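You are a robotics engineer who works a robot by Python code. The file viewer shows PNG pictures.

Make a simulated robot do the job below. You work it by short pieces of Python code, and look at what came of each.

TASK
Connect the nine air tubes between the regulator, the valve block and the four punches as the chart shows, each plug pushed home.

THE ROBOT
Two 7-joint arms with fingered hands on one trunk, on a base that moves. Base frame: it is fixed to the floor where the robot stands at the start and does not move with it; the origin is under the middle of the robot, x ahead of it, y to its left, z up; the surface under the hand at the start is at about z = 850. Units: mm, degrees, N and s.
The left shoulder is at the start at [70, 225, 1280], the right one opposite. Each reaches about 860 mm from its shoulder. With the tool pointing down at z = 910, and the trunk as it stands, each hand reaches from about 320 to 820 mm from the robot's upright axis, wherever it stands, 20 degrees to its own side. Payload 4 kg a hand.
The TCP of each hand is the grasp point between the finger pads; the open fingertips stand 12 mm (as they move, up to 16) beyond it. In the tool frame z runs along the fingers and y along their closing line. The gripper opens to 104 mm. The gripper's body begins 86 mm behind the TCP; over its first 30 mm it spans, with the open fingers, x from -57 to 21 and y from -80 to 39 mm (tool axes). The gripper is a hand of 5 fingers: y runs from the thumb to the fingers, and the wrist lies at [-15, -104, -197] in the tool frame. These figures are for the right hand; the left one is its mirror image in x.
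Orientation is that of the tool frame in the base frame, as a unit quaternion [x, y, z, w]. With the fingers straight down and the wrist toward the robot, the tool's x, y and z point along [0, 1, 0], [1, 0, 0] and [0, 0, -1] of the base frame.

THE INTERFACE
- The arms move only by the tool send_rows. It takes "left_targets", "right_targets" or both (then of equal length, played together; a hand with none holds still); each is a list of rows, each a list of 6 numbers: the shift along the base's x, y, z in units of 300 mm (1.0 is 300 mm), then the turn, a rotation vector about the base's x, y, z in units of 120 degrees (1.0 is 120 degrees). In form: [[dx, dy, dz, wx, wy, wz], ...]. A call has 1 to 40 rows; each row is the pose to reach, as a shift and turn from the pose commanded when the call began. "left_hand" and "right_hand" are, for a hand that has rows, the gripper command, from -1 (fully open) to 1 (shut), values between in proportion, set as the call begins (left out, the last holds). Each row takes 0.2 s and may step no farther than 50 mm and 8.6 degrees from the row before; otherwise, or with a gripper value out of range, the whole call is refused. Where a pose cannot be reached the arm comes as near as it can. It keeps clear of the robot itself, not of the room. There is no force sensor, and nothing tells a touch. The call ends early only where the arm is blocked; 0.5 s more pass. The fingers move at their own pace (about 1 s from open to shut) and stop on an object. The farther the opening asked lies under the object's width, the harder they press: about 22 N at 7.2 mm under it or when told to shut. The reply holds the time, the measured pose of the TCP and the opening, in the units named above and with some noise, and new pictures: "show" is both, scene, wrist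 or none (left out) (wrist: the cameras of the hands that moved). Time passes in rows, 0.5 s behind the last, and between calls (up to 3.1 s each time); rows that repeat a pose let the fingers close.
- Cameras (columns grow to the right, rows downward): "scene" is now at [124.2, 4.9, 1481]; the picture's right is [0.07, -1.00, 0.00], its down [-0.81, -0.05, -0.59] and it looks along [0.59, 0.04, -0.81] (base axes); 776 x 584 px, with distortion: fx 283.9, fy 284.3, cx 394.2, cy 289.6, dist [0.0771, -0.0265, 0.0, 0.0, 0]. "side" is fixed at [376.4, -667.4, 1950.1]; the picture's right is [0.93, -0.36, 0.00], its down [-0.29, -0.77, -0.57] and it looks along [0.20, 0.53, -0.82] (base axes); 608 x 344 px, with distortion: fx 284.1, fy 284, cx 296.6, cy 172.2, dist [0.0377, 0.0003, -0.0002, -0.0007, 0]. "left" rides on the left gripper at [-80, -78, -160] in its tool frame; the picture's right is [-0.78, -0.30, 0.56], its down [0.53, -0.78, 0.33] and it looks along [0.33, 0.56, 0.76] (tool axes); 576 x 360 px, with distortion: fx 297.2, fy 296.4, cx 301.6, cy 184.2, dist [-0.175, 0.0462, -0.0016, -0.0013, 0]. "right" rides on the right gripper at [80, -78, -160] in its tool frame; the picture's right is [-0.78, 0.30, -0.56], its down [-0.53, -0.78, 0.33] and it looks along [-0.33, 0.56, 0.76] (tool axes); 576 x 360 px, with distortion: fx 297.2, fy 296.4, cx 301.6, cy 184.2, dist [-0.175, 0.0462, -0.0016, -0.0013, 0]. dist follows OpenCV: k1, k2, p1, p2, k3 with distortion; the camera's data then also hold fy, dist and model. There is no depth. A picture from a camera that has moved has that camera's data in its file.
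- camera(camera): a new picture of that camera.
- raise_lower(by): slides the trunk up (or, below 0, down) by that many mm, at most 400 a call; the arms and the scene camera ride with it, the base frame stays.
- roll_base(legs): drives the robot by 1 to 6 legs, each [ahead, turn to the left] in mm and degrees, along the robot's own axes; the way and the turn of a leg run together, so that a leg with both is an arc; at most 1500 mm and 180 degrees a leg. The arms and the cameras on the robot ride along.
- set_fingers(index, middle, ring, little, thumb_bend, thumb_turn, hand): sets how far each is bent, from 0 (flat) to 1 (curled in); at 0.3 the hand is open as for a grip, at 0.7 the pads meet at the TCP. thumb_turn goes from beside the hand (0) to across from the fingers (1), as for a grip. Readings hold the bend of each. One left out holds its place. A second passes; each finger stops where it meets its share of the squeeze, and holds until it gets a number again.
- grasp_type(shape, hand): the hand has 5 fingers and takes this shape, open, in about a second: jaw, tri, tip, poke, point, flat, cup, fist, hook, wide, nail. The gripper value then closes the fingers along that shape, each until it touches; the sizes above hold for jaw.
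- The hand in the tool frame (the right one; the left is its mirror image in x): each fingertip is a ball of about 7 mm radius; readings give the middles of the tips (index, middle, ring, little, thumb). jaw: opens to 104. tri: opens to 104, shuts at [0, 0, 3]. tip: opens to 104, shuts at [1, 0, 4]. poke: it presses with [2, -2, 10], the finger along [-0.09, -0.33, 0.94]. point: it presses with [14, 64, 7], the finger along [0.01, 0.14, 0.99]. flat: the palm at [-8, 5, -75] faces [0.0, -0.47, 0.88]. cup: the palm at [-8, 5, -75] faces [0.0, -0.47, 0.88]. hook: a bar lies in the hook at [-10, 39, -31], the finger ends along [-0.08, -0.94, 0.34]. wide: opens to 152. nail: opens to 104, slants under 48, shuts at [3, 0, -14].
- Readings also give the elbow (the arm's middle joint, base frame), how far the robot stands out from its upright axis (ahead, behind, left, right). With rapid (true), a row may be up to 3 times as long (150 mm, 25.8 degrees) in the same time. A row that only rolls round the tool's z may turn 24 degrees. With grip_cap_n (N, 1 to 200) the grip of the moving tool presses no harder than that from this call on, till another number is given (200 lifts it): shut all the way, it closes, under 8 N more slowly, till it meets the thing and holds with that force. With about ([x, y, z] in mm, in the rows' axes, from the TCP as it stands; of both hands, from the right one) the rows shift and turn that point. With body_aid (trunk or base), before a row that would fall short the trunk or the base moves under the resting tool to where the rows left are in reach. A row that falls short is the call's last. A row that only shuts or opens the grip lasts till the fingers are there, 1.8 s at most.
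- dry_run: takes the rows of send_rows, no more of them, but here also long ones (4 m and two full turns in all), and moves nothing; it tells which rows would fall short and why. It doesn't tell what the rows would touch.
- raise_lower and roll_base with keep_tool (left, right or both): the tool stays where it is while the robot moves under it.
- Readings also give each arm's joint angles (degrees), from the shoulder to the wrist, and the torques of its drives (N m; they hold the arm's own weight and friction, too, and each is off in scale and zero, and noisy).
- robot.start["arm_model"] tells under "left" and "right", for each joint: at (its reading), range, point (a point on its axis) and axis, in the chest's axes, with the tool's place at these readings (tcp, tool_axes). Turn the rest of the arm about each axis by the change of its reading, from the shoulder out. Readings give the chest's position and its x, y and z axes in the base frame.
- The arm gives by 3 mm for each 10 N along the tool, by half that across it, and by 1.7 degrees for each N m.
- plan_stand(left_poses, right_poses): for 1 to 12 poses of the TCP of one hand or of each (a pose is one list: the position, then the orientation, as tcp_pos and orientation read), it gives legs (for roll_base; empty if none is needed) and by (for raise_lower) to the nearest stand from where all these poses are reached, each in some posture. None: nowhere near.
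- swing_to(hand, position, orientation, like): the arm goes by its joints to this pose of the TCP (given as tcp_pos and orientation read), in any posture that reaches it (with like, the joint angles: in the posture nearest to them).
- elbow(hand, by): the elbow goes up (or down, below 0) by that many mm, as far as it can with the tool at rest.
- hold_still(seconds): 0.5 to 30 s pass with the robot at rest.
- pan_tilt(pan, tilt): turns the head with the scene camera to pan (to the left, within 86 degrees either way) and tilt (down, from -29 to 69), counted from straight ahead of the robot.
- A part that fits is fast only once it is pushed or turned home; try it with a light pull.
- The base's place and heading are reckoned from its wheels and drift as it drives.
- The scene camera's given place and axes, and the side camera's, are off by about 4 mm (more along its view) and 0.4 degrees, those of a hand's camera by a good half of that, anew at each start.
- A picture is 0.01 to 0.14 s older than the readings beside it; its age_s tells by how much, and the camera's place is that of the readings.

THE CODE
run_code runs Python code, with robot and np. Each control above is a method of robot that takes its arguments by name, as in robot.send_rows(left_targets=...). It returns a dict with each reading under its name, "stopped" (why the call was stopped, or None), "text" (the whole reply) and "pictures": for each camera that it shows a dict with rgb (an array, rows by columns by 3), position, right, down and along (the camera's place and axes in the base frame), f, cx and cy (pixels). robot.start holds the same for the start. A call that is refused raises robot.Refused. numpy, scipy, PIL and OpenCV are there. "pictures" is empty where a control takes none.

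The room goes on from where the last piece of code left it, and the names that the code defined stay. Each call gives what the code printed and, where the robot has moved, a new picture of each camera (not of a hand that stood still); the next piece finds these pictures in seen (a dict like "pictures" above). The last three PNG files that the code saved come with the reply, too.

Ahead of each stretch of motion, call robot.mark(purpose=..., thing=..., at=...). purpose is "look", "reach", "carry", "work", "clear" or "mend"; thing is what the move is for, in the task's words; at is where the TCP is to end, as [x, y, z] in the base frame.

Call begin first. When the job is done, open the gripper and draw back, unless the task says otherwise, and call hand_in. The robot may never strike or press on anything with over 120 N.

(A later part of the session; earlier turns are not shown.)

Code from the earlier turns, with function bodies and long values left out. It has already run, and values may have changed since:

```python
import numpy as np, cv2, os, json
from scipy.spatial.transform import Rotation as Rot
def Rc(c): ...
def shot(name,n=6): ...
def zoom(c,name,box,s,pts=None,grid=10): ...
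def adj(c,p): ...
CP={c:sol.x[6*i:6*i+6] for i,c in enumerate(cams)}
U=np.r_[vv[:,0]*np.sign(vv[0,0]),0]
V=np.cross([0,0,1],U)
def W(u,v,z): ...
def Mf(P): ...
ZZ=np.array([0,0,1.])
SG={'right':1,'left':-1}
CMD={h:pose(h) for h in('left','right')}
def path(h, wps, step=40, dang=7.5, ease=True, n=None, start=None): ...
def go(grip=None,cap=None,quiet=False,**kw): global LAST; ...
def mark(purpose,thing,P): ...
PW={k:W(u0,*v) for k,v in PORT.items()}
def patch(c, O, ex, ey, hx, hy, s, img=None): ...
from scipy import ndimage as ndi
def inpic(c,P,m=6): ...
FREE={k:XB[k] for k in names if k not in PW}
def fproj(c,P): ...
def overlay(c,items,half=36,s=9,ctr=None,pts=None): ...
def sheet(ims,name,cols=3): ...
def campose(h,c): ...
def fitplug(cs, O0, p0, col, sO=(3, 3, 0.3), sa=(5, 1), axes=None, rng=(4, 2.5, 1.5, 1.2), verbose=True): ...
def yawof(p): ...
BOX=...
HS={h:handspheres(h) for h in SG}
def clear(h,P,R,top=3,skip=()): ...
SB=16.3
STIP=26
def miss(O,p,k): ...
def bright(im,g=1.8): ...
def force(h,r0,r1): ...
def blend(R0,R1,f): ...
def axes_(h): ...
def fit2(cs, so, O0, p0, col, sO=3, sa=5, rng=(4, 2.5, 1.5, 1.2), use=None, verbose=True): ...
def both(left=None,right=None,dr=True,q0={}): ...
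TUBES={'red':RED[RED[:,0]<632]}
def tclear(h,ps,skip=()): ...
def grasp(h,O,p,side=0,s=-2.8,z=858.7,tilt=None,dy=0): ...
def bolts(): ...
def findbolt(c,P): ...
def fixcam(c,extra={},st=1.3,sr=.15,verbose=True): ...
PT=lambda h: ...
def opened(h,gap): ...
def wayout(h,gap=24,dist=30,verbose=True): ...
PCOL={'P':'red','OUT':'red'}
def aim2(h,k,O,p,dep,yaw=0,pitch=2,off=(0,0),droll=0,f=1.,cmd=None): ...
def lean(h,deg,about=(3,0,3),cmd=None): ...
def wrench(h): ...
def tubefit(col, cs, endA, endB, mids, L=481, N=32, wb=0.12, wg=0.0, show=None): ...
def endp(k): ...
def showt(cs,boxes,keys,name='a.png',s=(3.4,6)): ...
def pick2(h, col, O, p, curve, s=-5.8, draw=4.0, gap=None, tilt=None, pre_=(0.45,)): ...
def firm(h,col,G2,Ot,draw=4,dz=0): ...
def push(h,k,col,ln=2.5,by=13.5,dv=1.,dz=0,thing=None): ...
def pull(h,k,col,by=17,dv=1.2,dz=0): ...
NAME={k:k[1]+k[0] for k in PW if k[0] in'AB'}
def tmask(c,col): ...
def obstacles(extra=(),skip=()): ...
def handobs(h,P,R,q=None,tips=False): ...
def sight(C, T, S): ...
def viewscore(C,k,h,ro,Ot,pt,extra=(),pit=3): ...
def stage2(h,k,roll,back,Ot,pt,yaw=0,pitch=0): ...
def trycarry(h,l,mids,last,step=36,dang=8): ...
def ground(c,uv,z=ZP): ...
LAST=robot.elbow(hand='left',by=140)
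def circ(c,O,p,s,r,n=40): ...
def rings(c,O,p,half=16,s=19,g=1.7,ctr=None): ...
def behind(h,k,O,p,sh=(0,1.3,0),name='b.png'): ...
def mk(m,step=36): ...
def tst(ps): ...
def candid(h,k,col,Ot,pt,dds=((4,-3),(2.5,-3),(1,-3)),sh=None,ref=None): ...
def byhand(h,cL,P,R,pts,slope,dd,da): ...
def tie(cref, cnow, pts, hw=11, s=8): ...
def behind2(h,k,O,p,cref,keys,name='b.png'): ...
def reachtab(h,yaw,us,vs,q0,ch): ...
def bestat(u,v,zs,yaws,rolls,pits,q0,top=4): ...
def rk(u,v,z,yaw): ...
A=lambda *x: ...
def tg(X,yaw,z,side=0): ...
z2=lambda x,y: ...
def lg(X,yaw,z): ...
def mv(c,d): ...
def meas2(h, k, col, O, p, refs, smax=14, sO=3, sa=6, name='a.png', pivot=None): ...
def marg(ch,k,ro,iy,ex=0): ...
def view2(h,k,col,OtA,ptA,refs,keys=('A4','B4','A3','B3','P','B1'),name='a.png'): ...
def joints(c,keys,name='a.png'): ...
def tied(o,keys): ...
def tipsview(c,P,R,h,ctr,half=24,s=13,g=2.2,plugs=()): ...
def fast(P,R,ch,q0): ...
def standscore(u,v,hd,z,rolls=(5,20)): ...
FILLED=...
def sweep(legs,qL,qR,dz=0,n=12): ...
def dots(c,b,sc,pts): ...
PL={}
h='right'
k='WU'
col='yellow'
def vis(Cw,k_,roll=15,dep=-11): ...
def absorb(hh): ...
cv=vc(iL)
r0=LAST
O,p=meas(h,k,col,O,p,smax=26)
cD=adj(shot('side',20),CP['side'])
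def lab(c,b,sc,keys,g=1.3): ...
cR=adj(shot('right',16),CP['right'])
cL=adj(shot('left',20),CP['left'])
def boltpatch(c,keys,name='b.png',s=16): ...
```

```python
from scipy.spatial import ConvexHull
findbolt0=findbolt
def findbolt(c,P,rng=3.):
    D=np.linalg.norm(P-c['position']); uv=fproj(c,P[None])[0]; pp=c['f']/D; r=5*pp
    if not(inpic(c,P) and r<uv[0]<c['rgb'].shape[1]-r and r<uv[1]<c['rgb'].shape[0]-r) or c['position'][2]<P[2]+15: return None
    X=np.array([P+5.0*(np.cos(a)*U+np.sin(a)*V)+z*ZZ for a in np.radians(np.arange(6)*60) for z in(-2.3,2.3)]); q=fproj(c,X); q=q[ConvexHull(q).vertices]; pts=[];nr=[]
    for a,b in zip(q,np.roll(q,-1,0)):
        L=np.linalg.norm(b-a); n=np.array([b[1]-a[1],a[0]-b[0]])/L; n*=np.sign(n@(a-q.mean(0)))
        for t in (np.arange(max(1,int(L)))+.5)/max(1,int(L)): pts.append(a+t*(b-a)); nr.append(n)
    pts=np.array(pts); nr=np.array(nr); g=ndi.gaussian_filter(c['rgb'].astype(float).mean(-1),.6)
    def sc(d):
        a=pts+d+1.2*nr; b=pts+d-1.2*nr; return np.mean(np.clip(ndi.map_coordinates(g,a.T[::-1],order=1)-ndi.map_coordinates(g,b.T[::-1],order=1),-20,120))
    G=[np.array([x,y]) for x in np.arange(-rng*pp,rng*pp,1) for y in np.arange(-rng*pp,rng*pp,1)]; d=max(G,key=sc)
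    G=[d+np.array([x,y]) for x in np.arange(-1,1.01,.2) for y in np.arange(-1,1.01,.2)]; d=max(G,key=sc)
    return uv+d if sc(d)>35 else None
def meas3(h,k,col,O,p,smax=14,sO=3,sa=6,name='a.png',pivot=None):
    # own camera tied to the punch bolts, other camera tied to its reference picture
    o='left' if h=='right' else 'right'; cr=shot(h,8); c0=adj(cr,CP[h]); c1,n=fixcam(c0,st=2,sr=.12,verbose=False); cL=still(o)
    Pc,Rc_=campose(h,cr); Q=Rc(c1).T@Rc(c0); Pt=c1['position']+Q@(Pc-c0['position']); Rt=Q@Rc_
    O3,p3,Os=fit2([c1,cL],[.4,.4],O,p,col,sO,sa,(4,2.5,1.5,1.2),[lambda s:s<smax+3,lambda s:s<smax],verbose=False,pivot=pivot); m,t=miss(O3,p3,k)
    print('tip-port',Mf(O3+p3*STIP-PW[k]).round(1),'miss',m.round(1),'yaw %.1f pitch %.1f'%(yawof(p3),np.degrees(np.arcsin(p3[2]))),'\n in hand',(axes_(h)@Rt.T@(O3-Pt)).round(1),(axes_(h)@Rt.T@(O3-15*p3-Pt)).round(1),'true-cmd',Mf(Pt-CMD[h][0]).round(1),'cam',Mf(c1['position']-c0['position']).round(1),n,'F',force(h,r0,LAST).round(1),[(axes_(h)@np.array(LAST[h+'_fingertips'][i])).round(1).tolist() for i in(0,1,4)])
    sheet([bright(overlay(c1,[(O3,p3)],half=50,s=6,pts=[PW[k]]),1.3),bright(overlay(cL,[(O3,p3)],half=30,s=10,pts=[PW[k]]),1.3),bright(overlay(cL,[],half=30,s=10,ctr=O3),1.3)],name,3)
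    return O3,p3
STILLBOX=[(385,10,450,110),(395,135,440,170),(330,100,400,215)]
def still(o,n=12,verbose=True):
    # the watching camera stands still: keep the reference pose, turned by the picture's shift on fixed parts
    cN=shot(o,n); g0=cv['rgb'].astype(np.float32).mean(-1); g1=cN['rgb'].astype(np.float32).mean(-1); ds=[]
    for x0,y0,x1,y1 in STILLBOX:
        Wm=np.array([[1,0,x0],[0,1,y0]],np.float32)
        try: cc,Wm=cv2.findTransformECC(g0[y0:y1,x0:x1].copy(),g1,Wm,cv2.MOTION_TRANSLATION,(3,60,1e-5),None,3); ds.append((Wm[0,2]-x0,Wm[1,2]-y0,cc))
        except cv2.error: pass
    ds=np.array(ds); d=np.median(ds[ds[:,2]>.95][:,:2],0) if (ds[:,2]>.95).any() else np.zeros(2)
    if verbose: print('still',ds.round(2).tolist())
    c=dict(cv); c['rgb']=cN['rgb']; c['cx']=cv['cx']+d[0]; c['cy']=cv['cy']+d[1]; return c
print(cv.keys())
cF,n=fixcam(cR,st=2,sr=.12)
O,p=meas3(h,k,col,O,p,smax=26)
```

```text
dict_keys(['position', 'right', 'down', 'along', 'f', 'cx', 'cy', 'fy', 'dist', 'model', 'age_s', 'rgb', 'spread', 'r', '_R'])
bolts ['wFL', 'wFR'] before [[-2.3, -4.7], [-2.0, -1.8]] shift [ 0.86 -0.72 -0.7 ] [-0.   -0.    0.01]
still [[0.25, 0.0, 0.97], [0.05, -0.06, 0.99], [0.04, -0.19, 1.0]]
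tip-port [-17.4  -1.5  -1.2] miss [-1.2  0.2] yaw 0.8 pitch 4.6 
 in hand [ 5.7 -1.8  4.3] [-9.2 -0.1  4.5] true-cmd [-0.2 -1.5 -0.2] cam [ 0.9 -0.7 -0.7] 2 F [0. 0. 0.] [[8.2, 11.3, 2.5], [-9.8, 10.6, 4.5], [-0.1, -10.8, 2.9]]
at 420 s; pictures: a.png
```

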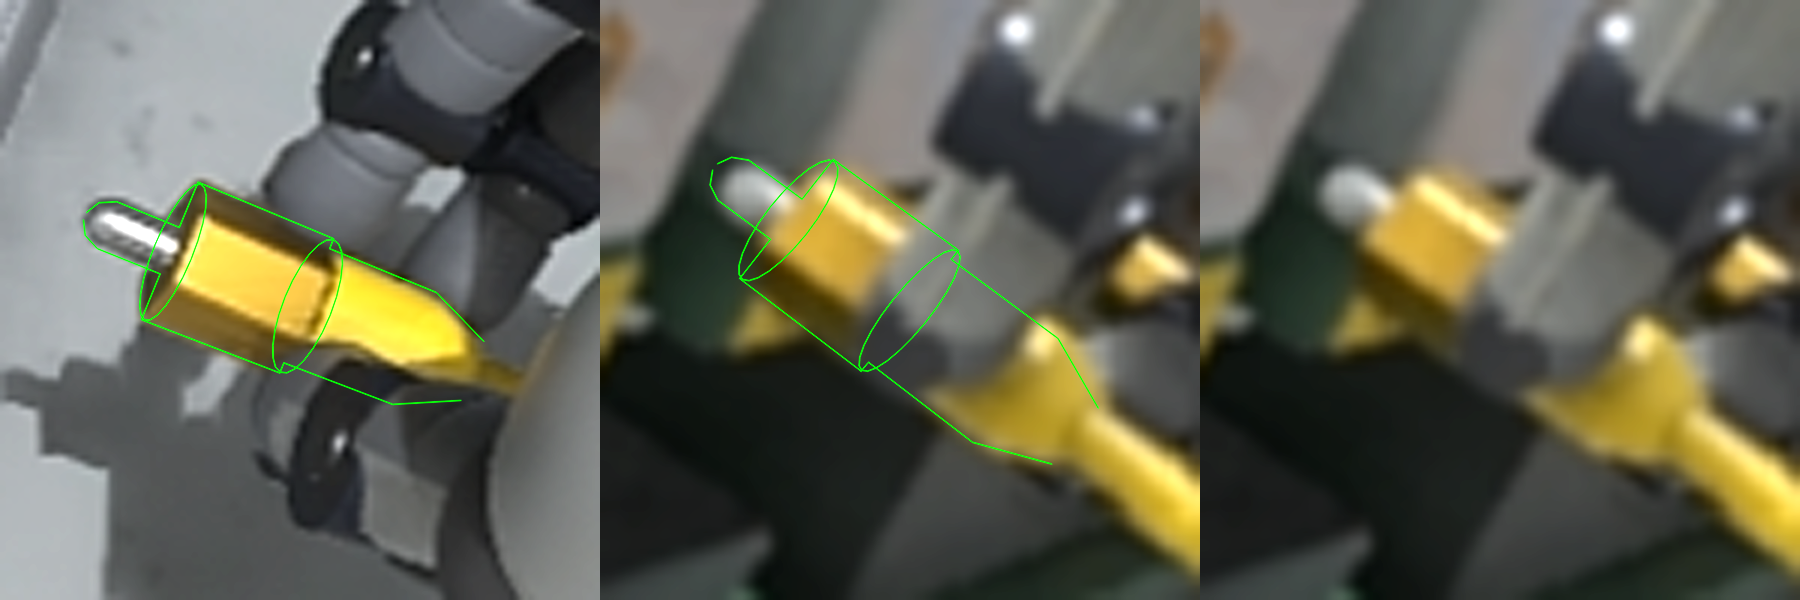

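```python
a1=aim2(h,k,O,p,-10,pitch=1.5,f=.8); a2=aim2(h,k,O,p,-2.5,pitch=1.5,off=(0,.2)); print(clear(h,*a2))
Pc,Rc0=CMD[h]; Ot=Rc0.T@(O-Pc); pt=Rc0.T@p
mark('carry','yellow tube: WEEP UP',a2[0]); go(right=[a1,a2]); r0=LAST
O,p=meas3(h,k,col,a2[0]+a2[1]@Ot,a2[1]@pt,smax=20)
```

```text
[(14.7, 'W', 33), (34.6, 'L', 16), (47.0, 'Wdie', 24)]
right: uvz [639.71 182.55 989.6 ] err [-1.51  1.28  0.55] rot [ 0.09 -0.13  0.22] gap 9.2 q [49, 5, -55, 58, 23, -103, 140] chest z 1435.3
still [[0.49, 0.16, 0.94], [-0.31, 0.24, 0.98], [0.08, -0.09, 1.0]]
tip-port [-3.5 -2.2 -1. ] miss [-2.5 -1.1] yaw -4.3 pitch -1.9 
 in hand [ 4.9 -1.9  4. ] [-10.1  -1.5   3.7] true-cmd [-0.3 -1.9 -0.1] cam [ 2.8 -0.6 -1.2] 4 F [0. 0. 0.] [[8.2, 11.3, 2.5], [-10.5, 10.4, 4.0], [-0.1, -10.8, 2.9]]
at 421 s; pictures: scene, right, side, a.png
```

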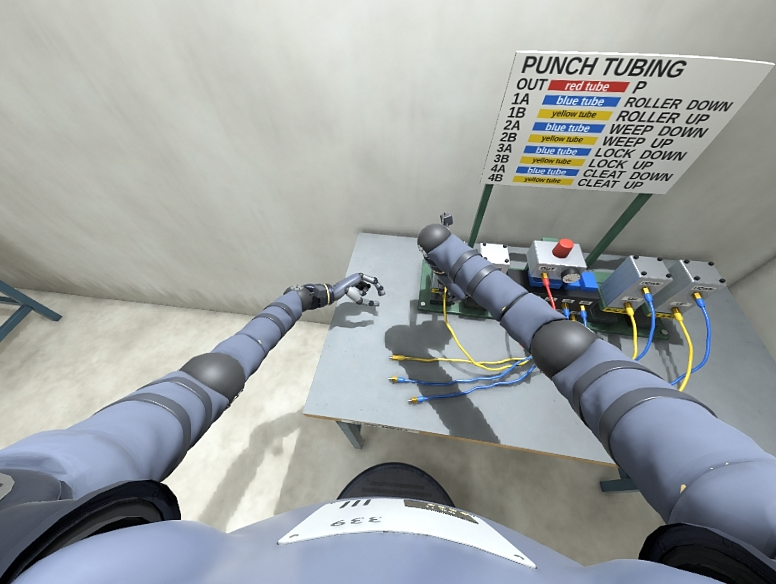

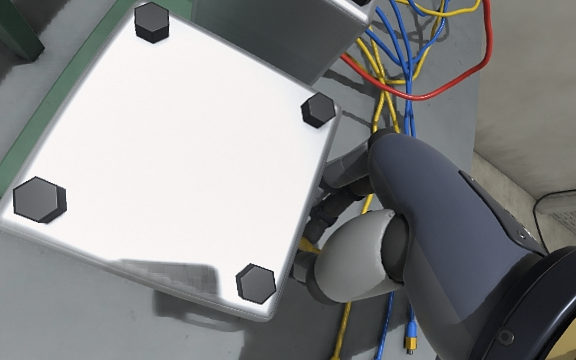

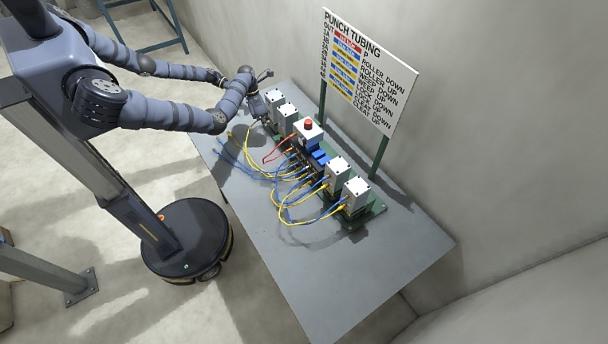

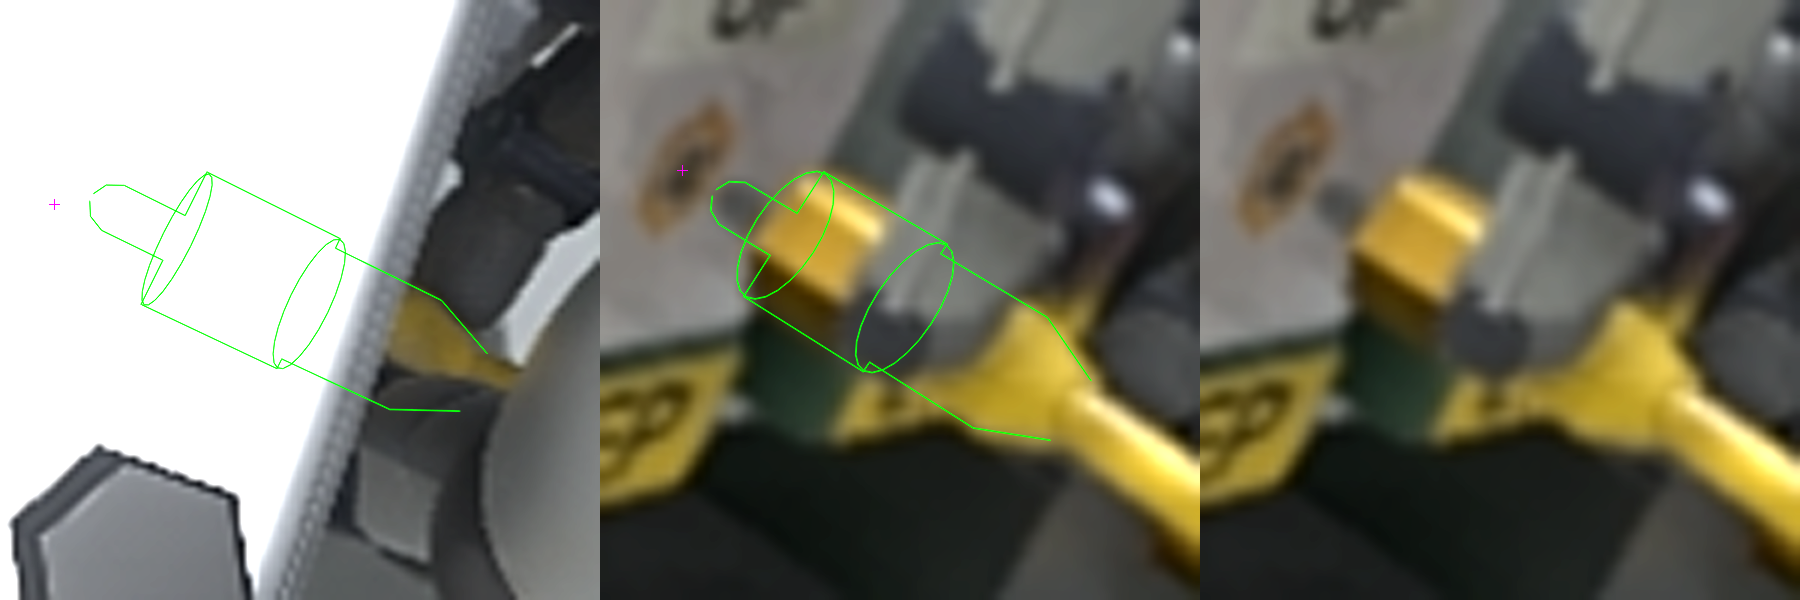

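```python
def tpose(h,verbose=True):
    cr=shot(h,6); c0=adj(cr,CP[h]); c1,n=fixcam(c0,st=2.5,sr=.25,verbose=verbose); Pc,Rc_=campose(h,cr); Q=Rc(c1).T@Rc(c0)
    return c1['position']+Q@(Pc-c0['position']),Q@Rc_,c1
OtA=np.array([5.7,-1.8,4.3])@axes_(h); ptA=(np.array([5.7,-1.8,4.3])-np.array([-9.2,-.1,4.5]))@axes_(h); ptA/=np.linalg.norm(ptA)
def pred(h,k,col,OtA,ptA,name='a.png',fit=True):
    Pt,Rt,c1=tpose(h,False); cL=still('left' if h=='right' else 'right',verbose=False); O=Pt+Rt@OtA; p=Rt@ptA
    print('rigid: tip',Mf(O+p*STIP-PW[k]).round(1),'yaw %.1f pitch %.1f'%(yawof(p),np.degrees(np.arcsin(p[2]))),'true-cmd',Mf(Pt-CMD[h][0]).round(1),np.degrees(Mf(Rot.from_matrix(Rt@CMD[h][1].T).as_rotvec())).round(1),'F',force(h,r0,LAST).round(1),[(axes_(h)@np.array(LAST[h+'_fingertips'][i])).round(1).tolist() for i in(0,1,4)])
    a=np.array([p,np.cross(ZZ,p),np.cross(p,np.cross(ZZ,p))]); O2,p2=fitplug([cL],O,p,col,sO=(2,.1,2),sa=(.2,5),axes=a,verbose=False)
    print('left fit: tip',Mf(O2+p2*STIP-PW[k]).round(1),'pitch %.1f'%np.degrees(np.arcsin(p2[2])),'in hand',(axes_(h)@Rt.T@(O2-Pt)).round(1))
    sheet([bright(overlay(c1,[(O,p)],half=50,s=6,pts=[PW[k]]),1.3),bright(overlay(cL,[(O,p)],half=30,s=10,pts=[PW[k]]),1.3),bright(overlay(cL,[(O2,p2)],half=30,s=10,ctr=O),1.3)],name,3)
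    return O,p,O2,p2
tpose(h); O,p,O2,p2=pred(h,k,col,OtA,ptA)
```

```text
bolts ['wFL', 'wFR', 'wBL', 'wBR'] before [[-11.1, -6.3], [-8.8, -4.0], [-8.7, -7.7], [-7.8, -3.6]] shift [ 2.77 -0.6  -1.18] [-0.02 -0.03  0.1 ]
rigid: tip [-2.5 -0.2  0.1] yaw 0.1 pitch 1.3 true-cmd [-0.2 -1.8 -0.1] [ 0.1 -0.2  0.2] F [0. 0. 0.] [[8.2, 11.3, 2.5], [-10.5, 10.4, 4.0], [-0.1, -10.8, 2.9]]
left fit: tip [-3.2 -0.2  1.1] pitch 4.1 in hand [ 5.1 -1.7  4.5]
at 421 s; pictures: a.png
```

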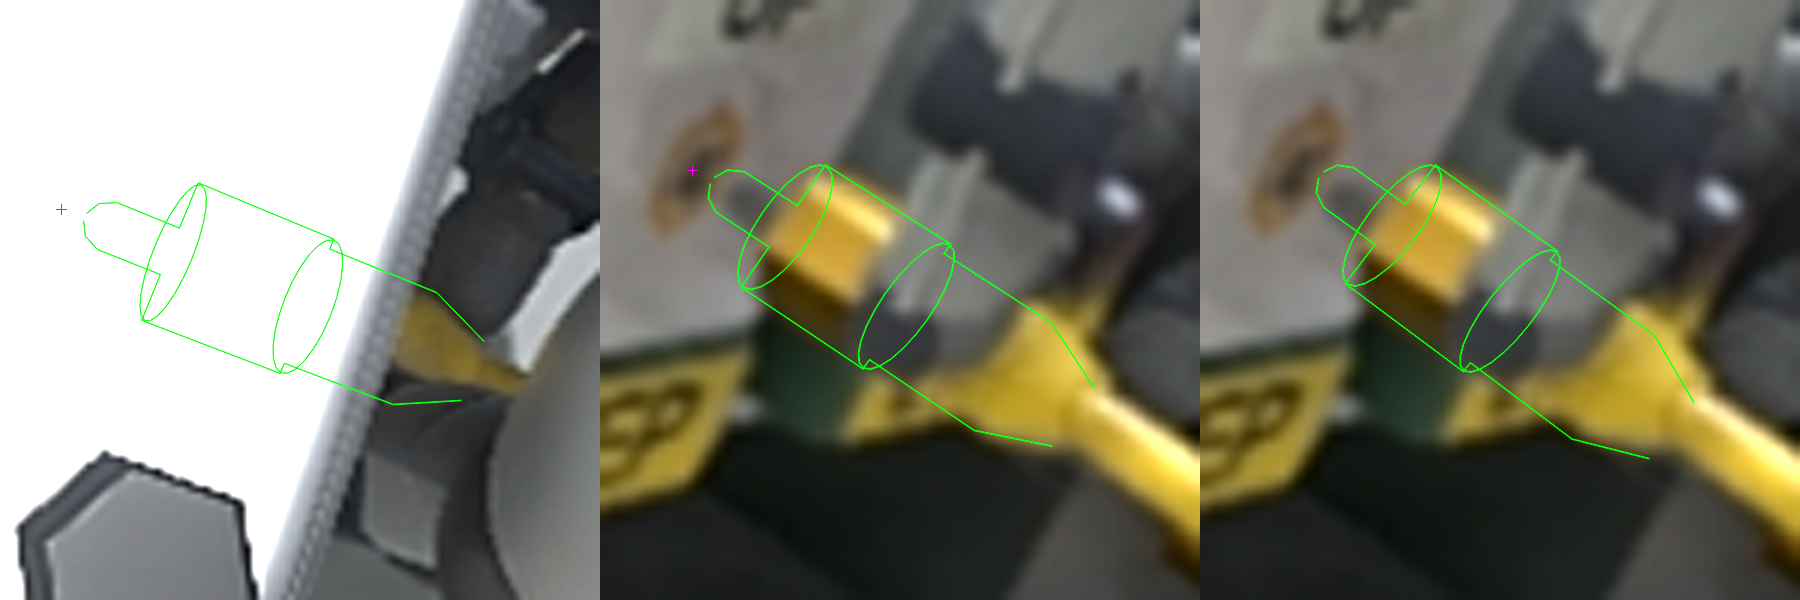

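```python
P0,R0=CMD[h]; ps=[(P0+W(3,.2,0),R0),(P0+W(6,.2,.1),R0),(P0+W(9,.2,.5),R0),(P0+W(11.5,.2,.9),R0)]
mark('work','yellow tube: WEEP UP',ps[-1][0]); go(right=ps)
O,p,O2,p2=pred(h,k,col,OtA,ptA); wrench(h)
```

```text
right: uvz [648.39 180.16 989.7 ] err [-4.33 -1.31 -0.25] rot [-0.02 -0.11  0.22] gap 8.5 q [50, 4, -54, 54, 23, -101, 139] chest z 1436.3
rigid: tip [ 6.1 -1.1  0.4] yaw 0.2 pitch 1.1 true-cmd [-3.1 -2.9 -0.6] [0.  0.1 0.3] F [ 5.7 -1.9  0.7] [[9.1, 11.1, 3.5], [-10.5, 10.4, 4.0], [-1.5, -11.2, 2.4]]
left fit: tip [ 4.2 -1.1  0.2] pitch 0.6 in hand [ 3.8 -1.6  4.4]
dt [ 3.12  0.85  0.72  0.19 -0.78  0.97  0.32] per N at tcp [ 0.43 -0.07  0.1   0.13 -0.09  0.2   0.03] ratio [  7. -11.   7.   1.   9.   5.  13.] F [ 7. -2.  0.] M [-0.   0.3 -0.2]
at 422 s; pictures: scene, right, side, a.png
```

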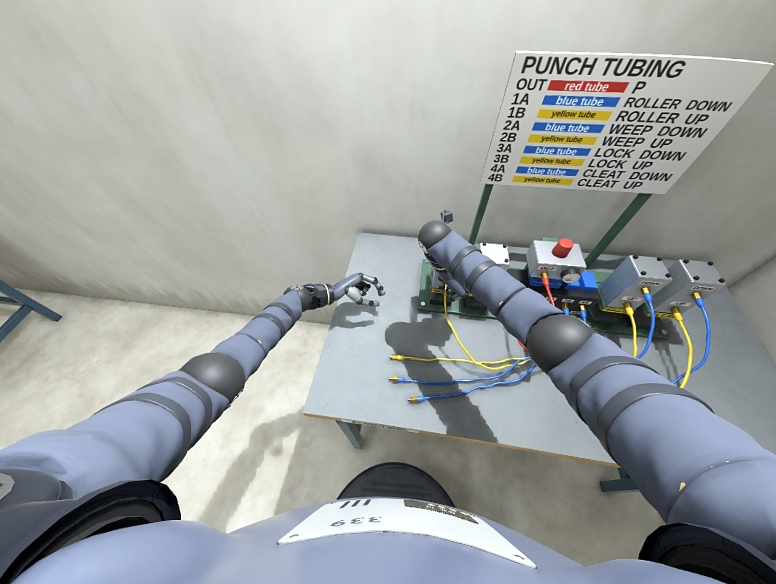

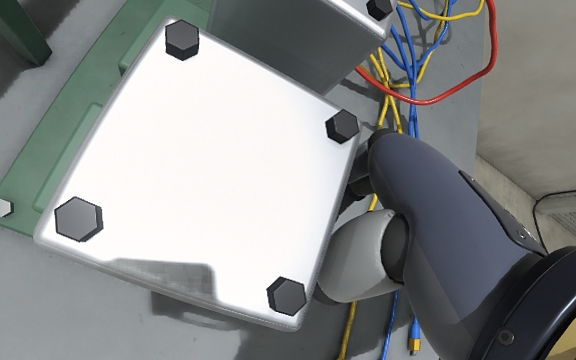

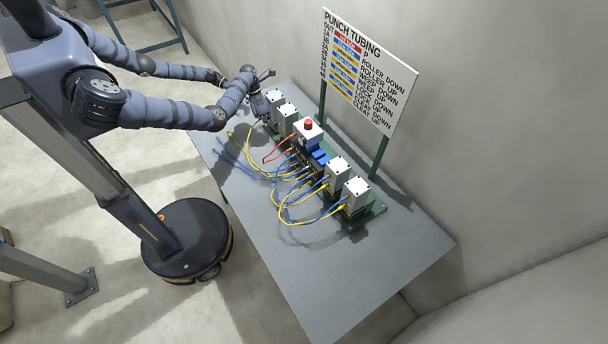

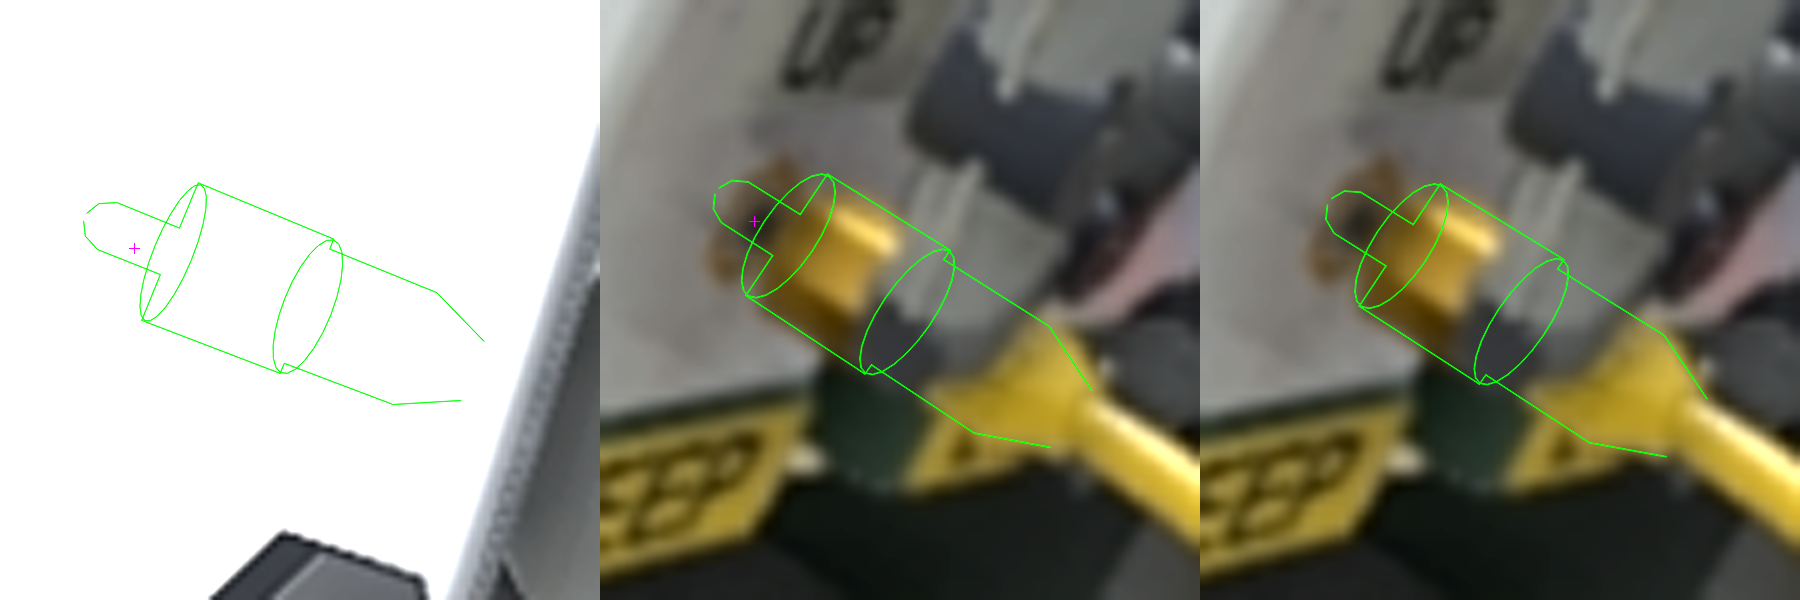

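```python
Pt,Rt,_=tpose(h,False)
for ln in(2,2.5,3,3.5):
    a=lean(h,ln,(9,0,4),cmd=(Pt,Rt)); print(ln,[clear(h,a[0]+W(x,0,0),a[1],top=2) for x in(7,8.5)])
print(HS[h][[25,24,30,33]],BOX['W'])
```

```text
2 [[(2.1, 'W', 33), (23.9, 'L', 16)], [(0.6, 'W', 33), (23.0, 'L', 16)]]
2.5 [[(2.8, 'W', 33), (24.5, 'L', 16)], [(1.3, 'W', 33), (23.5, 'L', 16)]]
3 [[(3.5, 'W', 33), (25.0, 'L', 16)], [(2.0, 'W', 33), (24.0, 'L', 16)]]
3.5 [[(4.2, 'W', 33), (25.5, 'L', 16)], [(2.7, 'W', 33), (24.6, 'L', 16)]]
[[ -9.5  13.    4.    7. ]
 [  7.   13.    4.    7. ]
 [  0.  -15.    3.    9. ]
 [  8.  -30.  -78.   17. ]] (np.float64(675.5069016635904), np.float64(747.1069016635904), np.float64(146.99231760726698), np.float64(216.99231760726698), 945, 1096)
at 422 s; pictures: none, as the robot has not moved
```

```python
cL=still('left',verbose=False); b=(400,0,576,190); sc=5
im=np.ascontiguousarray(bright(zoom(cL,None,b,sc,grid=0),1.2)); S=HS[h]
for j in(33,32,31,30,0):
    C=Pt+Rt@S[j,:3]; q=fproj(cL,C[None])[0]; q2=fproj(cL,(C+S[j,3]*U)[None])[0]; Cf=C+(675.5-Mf(C)[0])*U; q3=fproj(cL,Cf[None])[0]; print(j,Mf(C),S[j,3])
    for qq,cl in((q,(0,255,0)),(q2,(255,0,255)),(q3,(255,0,0))): cv2.circle(im,(int((qq[0]-b[0]+.5)*sc),int((qq[1]-b[1]+.5)*sc)),3,cl,-1)
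sheet([im],'a.png')
```

```text
33 [ 652.31  187.07 1072.87] 17.0
32 [ 653.97  201.44 1049.74] 13.0
31 [ 652.73  201.   1013.14] 10.0
30 [651.54 193.71 990.37] 9.0
0 [ 728.92  207.   1174.45] 15.5
at 422 s; pictures: a.png
```

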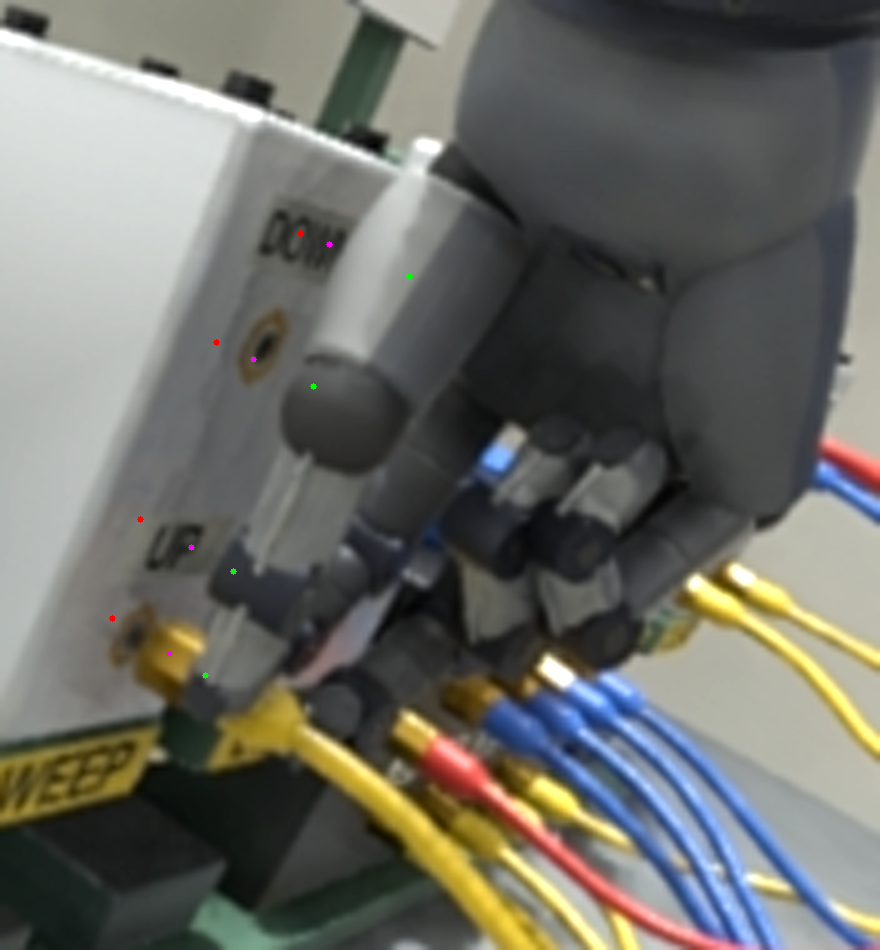

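```python
def press(h,k,ln=2.5,by=13.,dv=1.5,dz=.8):
    a=lean(h,ln/2,(9,0,4)); b=lean(h,ln,(9,0,4)); D=W(by,dv*SG[h],dz); ps=[(a[0]+.2*D,a[1])]+[(b[0]+f*D,b[1]) for f in(.45,.73,1)]
    mark('work',f'{PCOL[k]} tube: {NAME[k]}',ps[-1][0]); go(**{h:ps})
def seat3(h,k,d0=9.7,name='a.png'):
    col=PCOL[k]; Pt,Rt,c1=tpose(h,False); cL=still('left' if h=='right' else 'right',verbose=False)
    O,p,Os=fit2([cL],[.3],PW[k]+U*(d0-STIP),U,col,3,3,(4,2.5,1.5,1.2),[lambda s:s<12],verbose=False,pivot=k); m,t=miss(O,p,k)
    print('depth %.1f miss %s pitch %.1f'%(STIP-t,m.round(1),np.degrees(np.arcsin(p[2]))),'in hand',(axes_(h)@Rt.T@(O-Pt)).round(1),'if home',(axes_(h)@Rt.T@(PW[k]-SB*U-Pt)).round(1),'\n true-cmd',Mf(Pt-CMD[h][0]).round(1),'tcp-port',Mf(Pt-PW[k]).round(1),'F',force(h,r0,LAST).round(1),[(axes_(h)@np.array(LAST[h+'_fingertips'][i])).round(1).tolist() for i in(0,1,4)])
    Oh=PW[k]-SB*U; sheet([bright(overlay(c1,[(Oh,U)],half=50,s=6,pts=[PW[k]]),1.3),bright(overlay(cL,[(Oh,U)],half=30,s=10,pts=[PW[k]]),1.3),bright(overlay(cL,[],half=30,s=10,ctr=Oh),1.3)],name,3)
    return O,p
press(h,k,2.5,13,1.5,.8); O,p=seat3(h,k); wrench(h)
```

```text
right: uvz [655.72 180.26 990.  ] err [-9.84 -2.84 -0.37] rot [-0.19  0.29 -0.23] gap 9.0 q [51, 3, -54, 52, 22, -100, 140] chest z 1436.0
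depth 8.8 miss [ 0.  -0.1] pitch -0.7 in hand [ 0.2 -2.4  4.4] if home [ 1.1 -2.5  4.6] 
 true-cmd [-8.  -4.6 -1. ] tcp-port [-17.8  -3.5   3.8] F [17.5 -2.9 -0.2] [[9.1, 11.1, 3.5], [-10.7, 12.9, 5.3], [-3.3, -9.9, 1.7]]
dt [ 8.13  0.58  1.39  0.95 -1.86  3.25  0.48] per N at tcp [ 0.43 -0.08  0.1   0.14 -0.09  0.2   0.02] ratio [19. -8. 15.  7. 21. 16. 19.] F [23. -2. -2.] M [-0.3  1.3 -0.3]
at 424 s; pictures: scene, right, side, a.png
```

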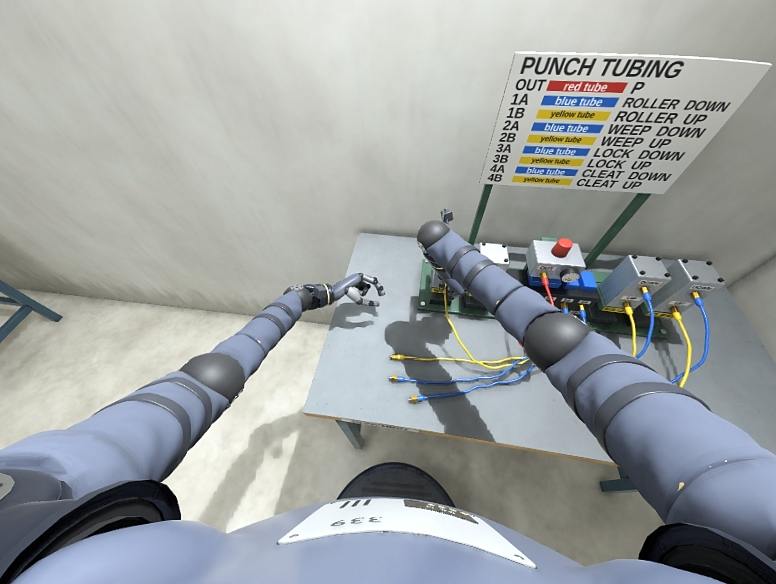

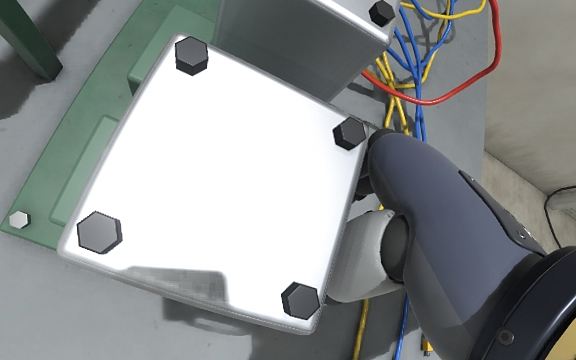

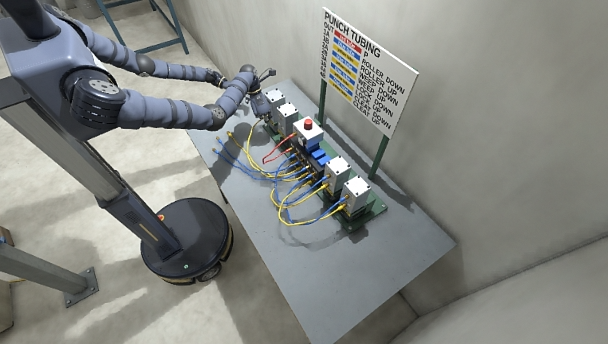

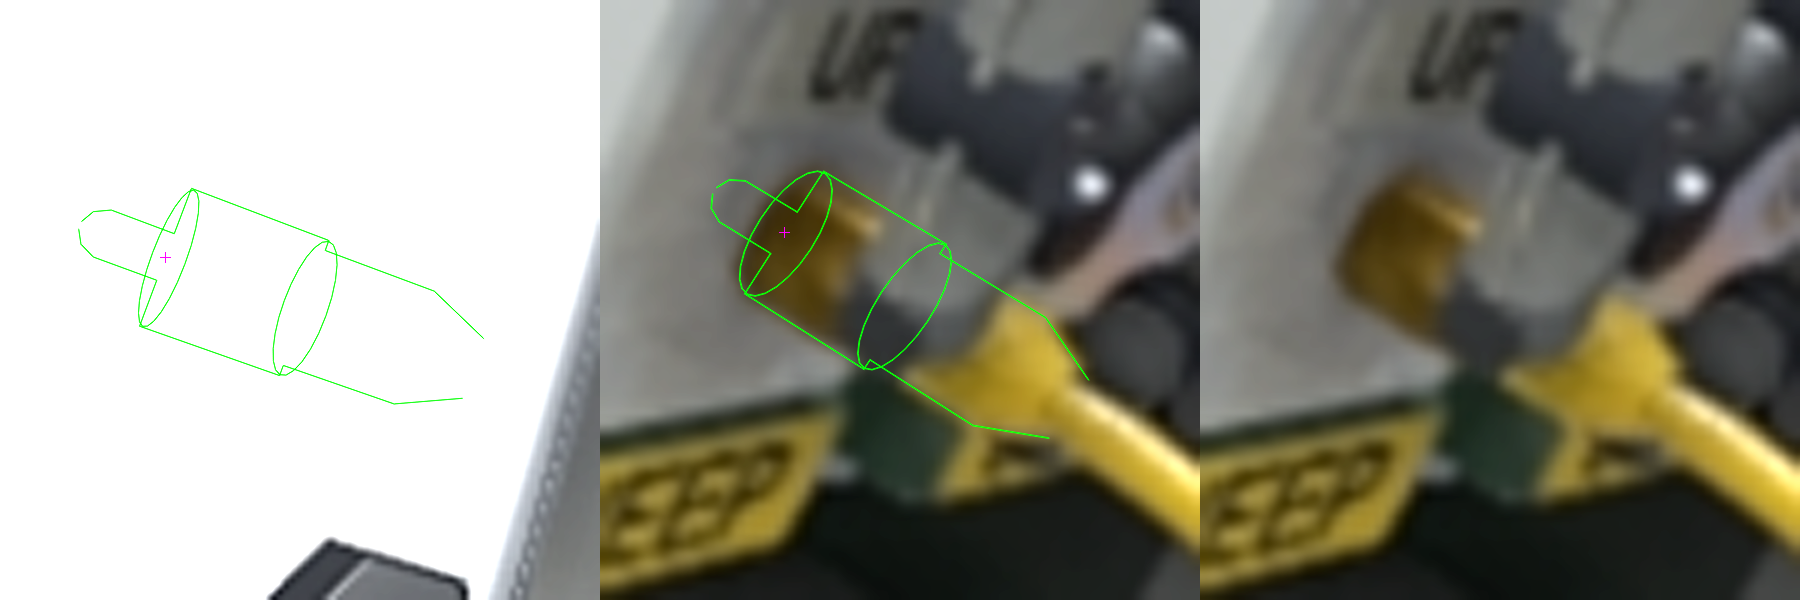

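```python
def tug(h,k,by=18.5,dv=1.8,dz=-1.):
    P0,R0=CMD[h]; P1=P0+W(-by,-dv*SG[h],dz); mark('work',f'{PCOL[k]} tube: {NAME[k]}',P1); go(**{h:[(P0+(P1-P0)*f,R0) for f in(.5,1)]})
tug(h,k); O,p=seat3(h,k); wrench(h)
```

```text
right: uvz [651.63 181.24 990.3 ] err [ 4.58 -0.06  0.93] rot [ 0.18 -0.88  0.02] gap 8.1 q [50, 5, -56, 57, 22, -101, 143] chest z 1435.4
depth 6.4 miss [-0.1  0.1] pitch 2.5 in hand [ 2.2 -1.6  4.8] if home [ 5.5 -2.1  4.2] 
 true-cmd [ 6.1 -1.8 -0.4] tcp-port [-22.2  -2.5   3.3] F [-8.4  1.5 -0.2] [[9.0, 10.7, 2.9], [-11.1, 10.7, 3.6], [0.4, -11.0, 3.0]]
dt [-3.76 -0.61 -1.18 -0.95  1.15 -1.65 -0.3 ] per N at tcp [ 0.43 -0.08  0.11  0.12 -0.1   0.2   0.02] ratio [ -9.   8. -11.  -8. -12.  -8. -12.] F [-5.  2. -1.] M [-0.3  0.8 -0.2]
at 424 s; pictures: scene, right, left, side, a.png
```

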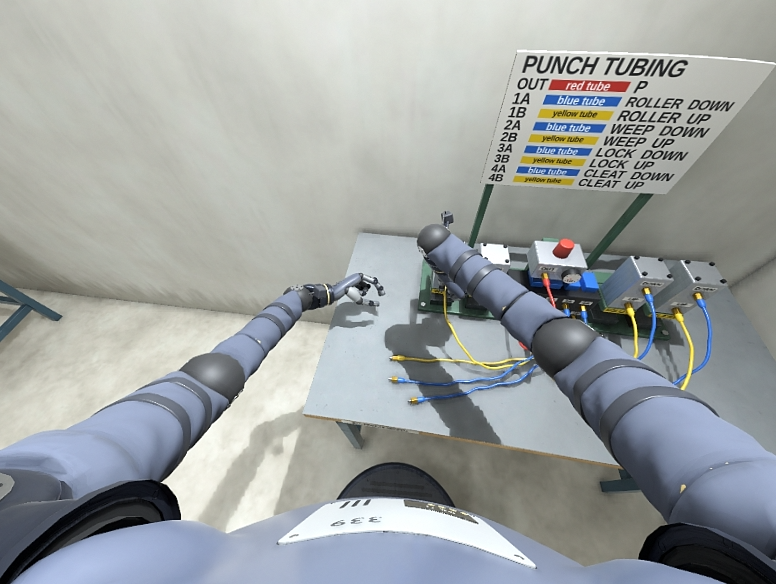

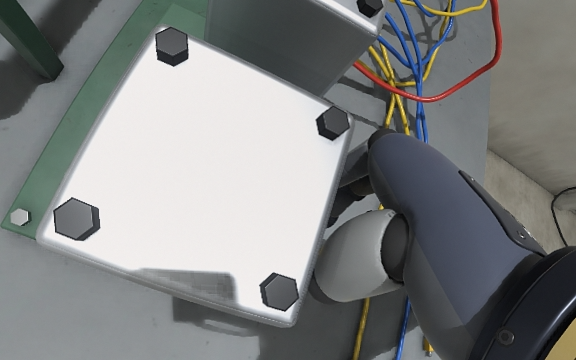

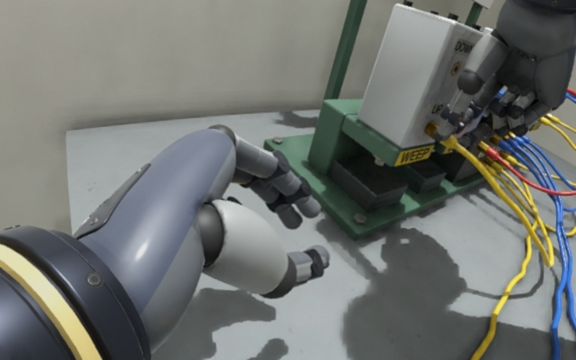

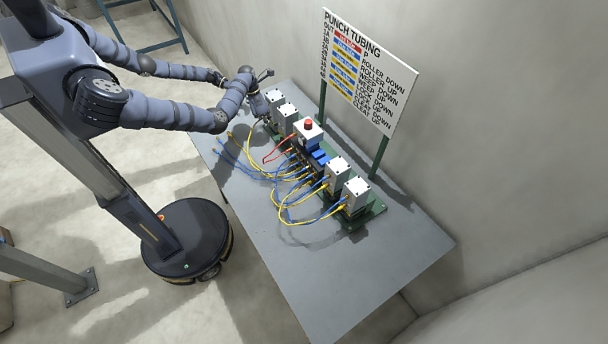

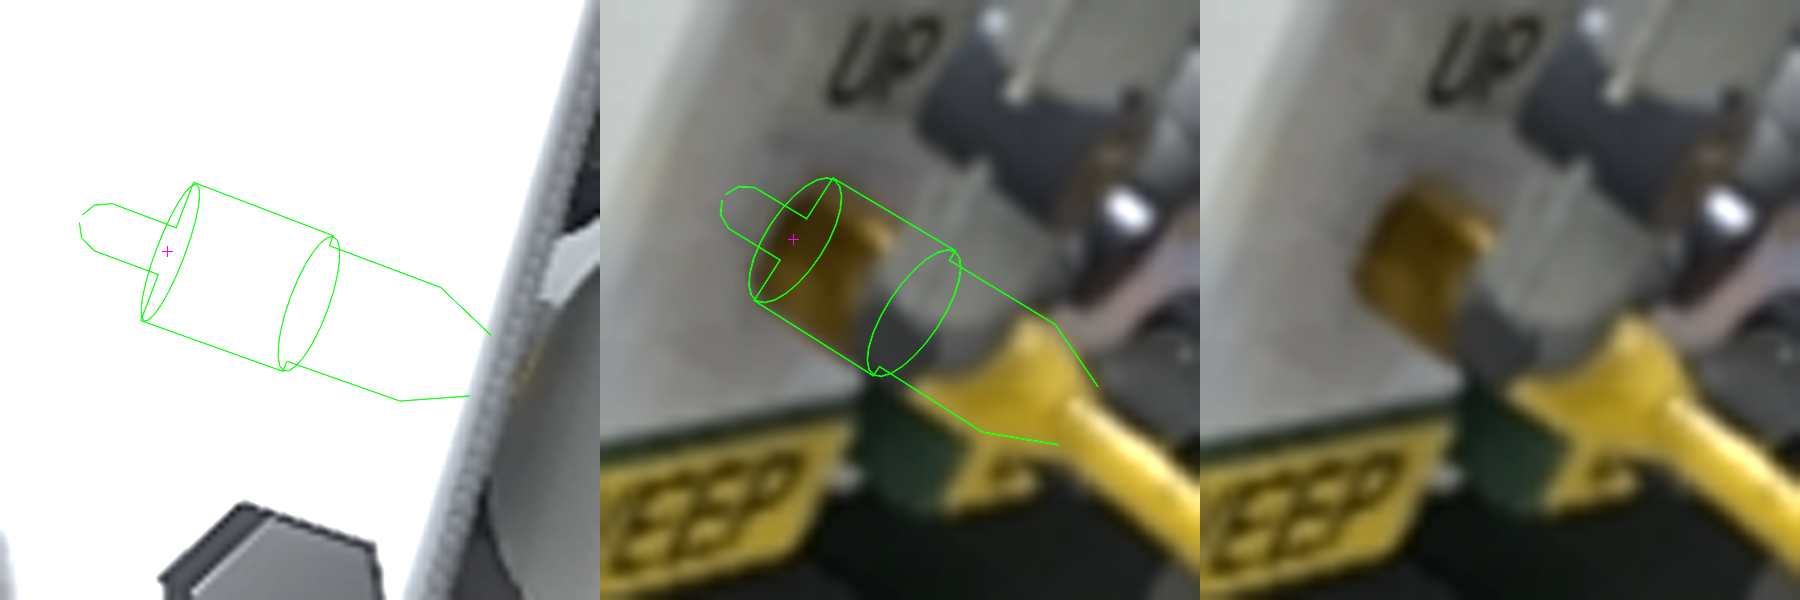

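```python
FILLED.append('WU') if isinstance(FILLED,list) else FILLED.add('WU')
cS=adj(shot('scene',12),CP['scene']); cL=still('left',verbose=False); cR=tpose(h,False)[2]
TUBES['y1']=tubefit('yellow',[cS,cL,cR],endp('B2'),endp('WU'),[(577,-86,876),(530,-30,860),(495,40,865),(500,110,900),(560,170,955)])
print(np.round(TUBES['y1'][::7]).astype(int).tolist())
showt([cS,cL],[(370,280,630,420),(400,100,576,360)],['y1','y2'],s=(4,2.4))
O,p=fitplug([cS],*PL['y2'],'yellow',sO=(3,3,.3),rng=(5,3,1.5,1.2),verbose=False); print(Mf(O),yawof(p)); PL['y2']=(O,p)
Gh=grasp(h,O,p,side=-.5,s=-4.6,z=885)
pre,(P1,R1)=wayout(h)
```

```text
[[638, -108, 899], [593, -93, 892], [554, -64, 885], [528, -25, 872], [503, 16, 870], [491, 61, 883], [501, 101, 907], [525, 134, 934], [557, 163, 957], [598, 180, 977]]
[488.73 293.85 858.09] 90.00159350049069
way out: clear 4.5 tubes 12 ang -15 roll 0 back 24
at 424 s; pictures: none, as the robot has not moved
```

```python
showt([cS,cL],[(370,280,630,420),(400,100,576,360)],['y1','y2'],s=(3.4,2.4))
P0,R0=CMD[h]; Pt,Rt,_=tpose(h,False); print(Mf(P0),Mf(Pt),Mf(P1))
keep=HS[h]; HS[h]=opened(h,22)
st=(P0+W(2,0,0),R0)
ps=path(h,[(P0+W(-14,1,20),R0),(W(585,225,1012),blend(R0,Gh[1],.3)),(W(515,282,950),blend(R0,Gh[1],.85)),Gh],step=42,dang=8,start=st)
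qs=both(right=ps); print(tclear(h,ps)); print([clear(h,*q,top=1)[0] for q in ps[:4]]); HS[h]=keep
print([Mf(q[0]).round().tolist() for q in ps])
```

```text
[647.05 181.29 989.37] [653.17 179.54 988.93] [ 621.58  181.45 1019.33]
right 15 margin 13 end q [  58   11 -120   86   12  -66  122] clear (5.3, 'plugWU', 24)
arms apart 102 at 12
['every row is in reach']
{'red': (170, 0), 'y3': (233, 0), 'bb': (208, 0), 'y4': (349, 0), 'ba': (334, 0), 'y2': (20, 14), 'y1': (13, 0), 'bc': (38, 14), 'bd': (103, 14)}
[(5.3, 'plugWU', 24), (9.0, 'plugWU', 24), (18.1, 'plugWU', 24), (27.6, 'plugWU', 24)]
[[637.0, 182.0, 1007.0], [618.0, 189.0, 1011.0], [606.0, 200.0, 1011.0], [596.0, 214.0, 1012.0], [585.0, 225.0, 1012.0], [575.0, 234.0, 1011.0], [565.0, 244.0, 1007.0], [557.0, 254.0, 1000.0], [548.0, 263.0, 991.0], [539.0, 270.0, 980.0], [529.0, 277.0, 967.0], [517.0, 281.0, 953.0], [504.0, 285.0, 929.0], [493.0, 287.0, 898.0], [488.0, 289.0, 885.0]]
at 424 s; pictures: scene, side, a.png
```

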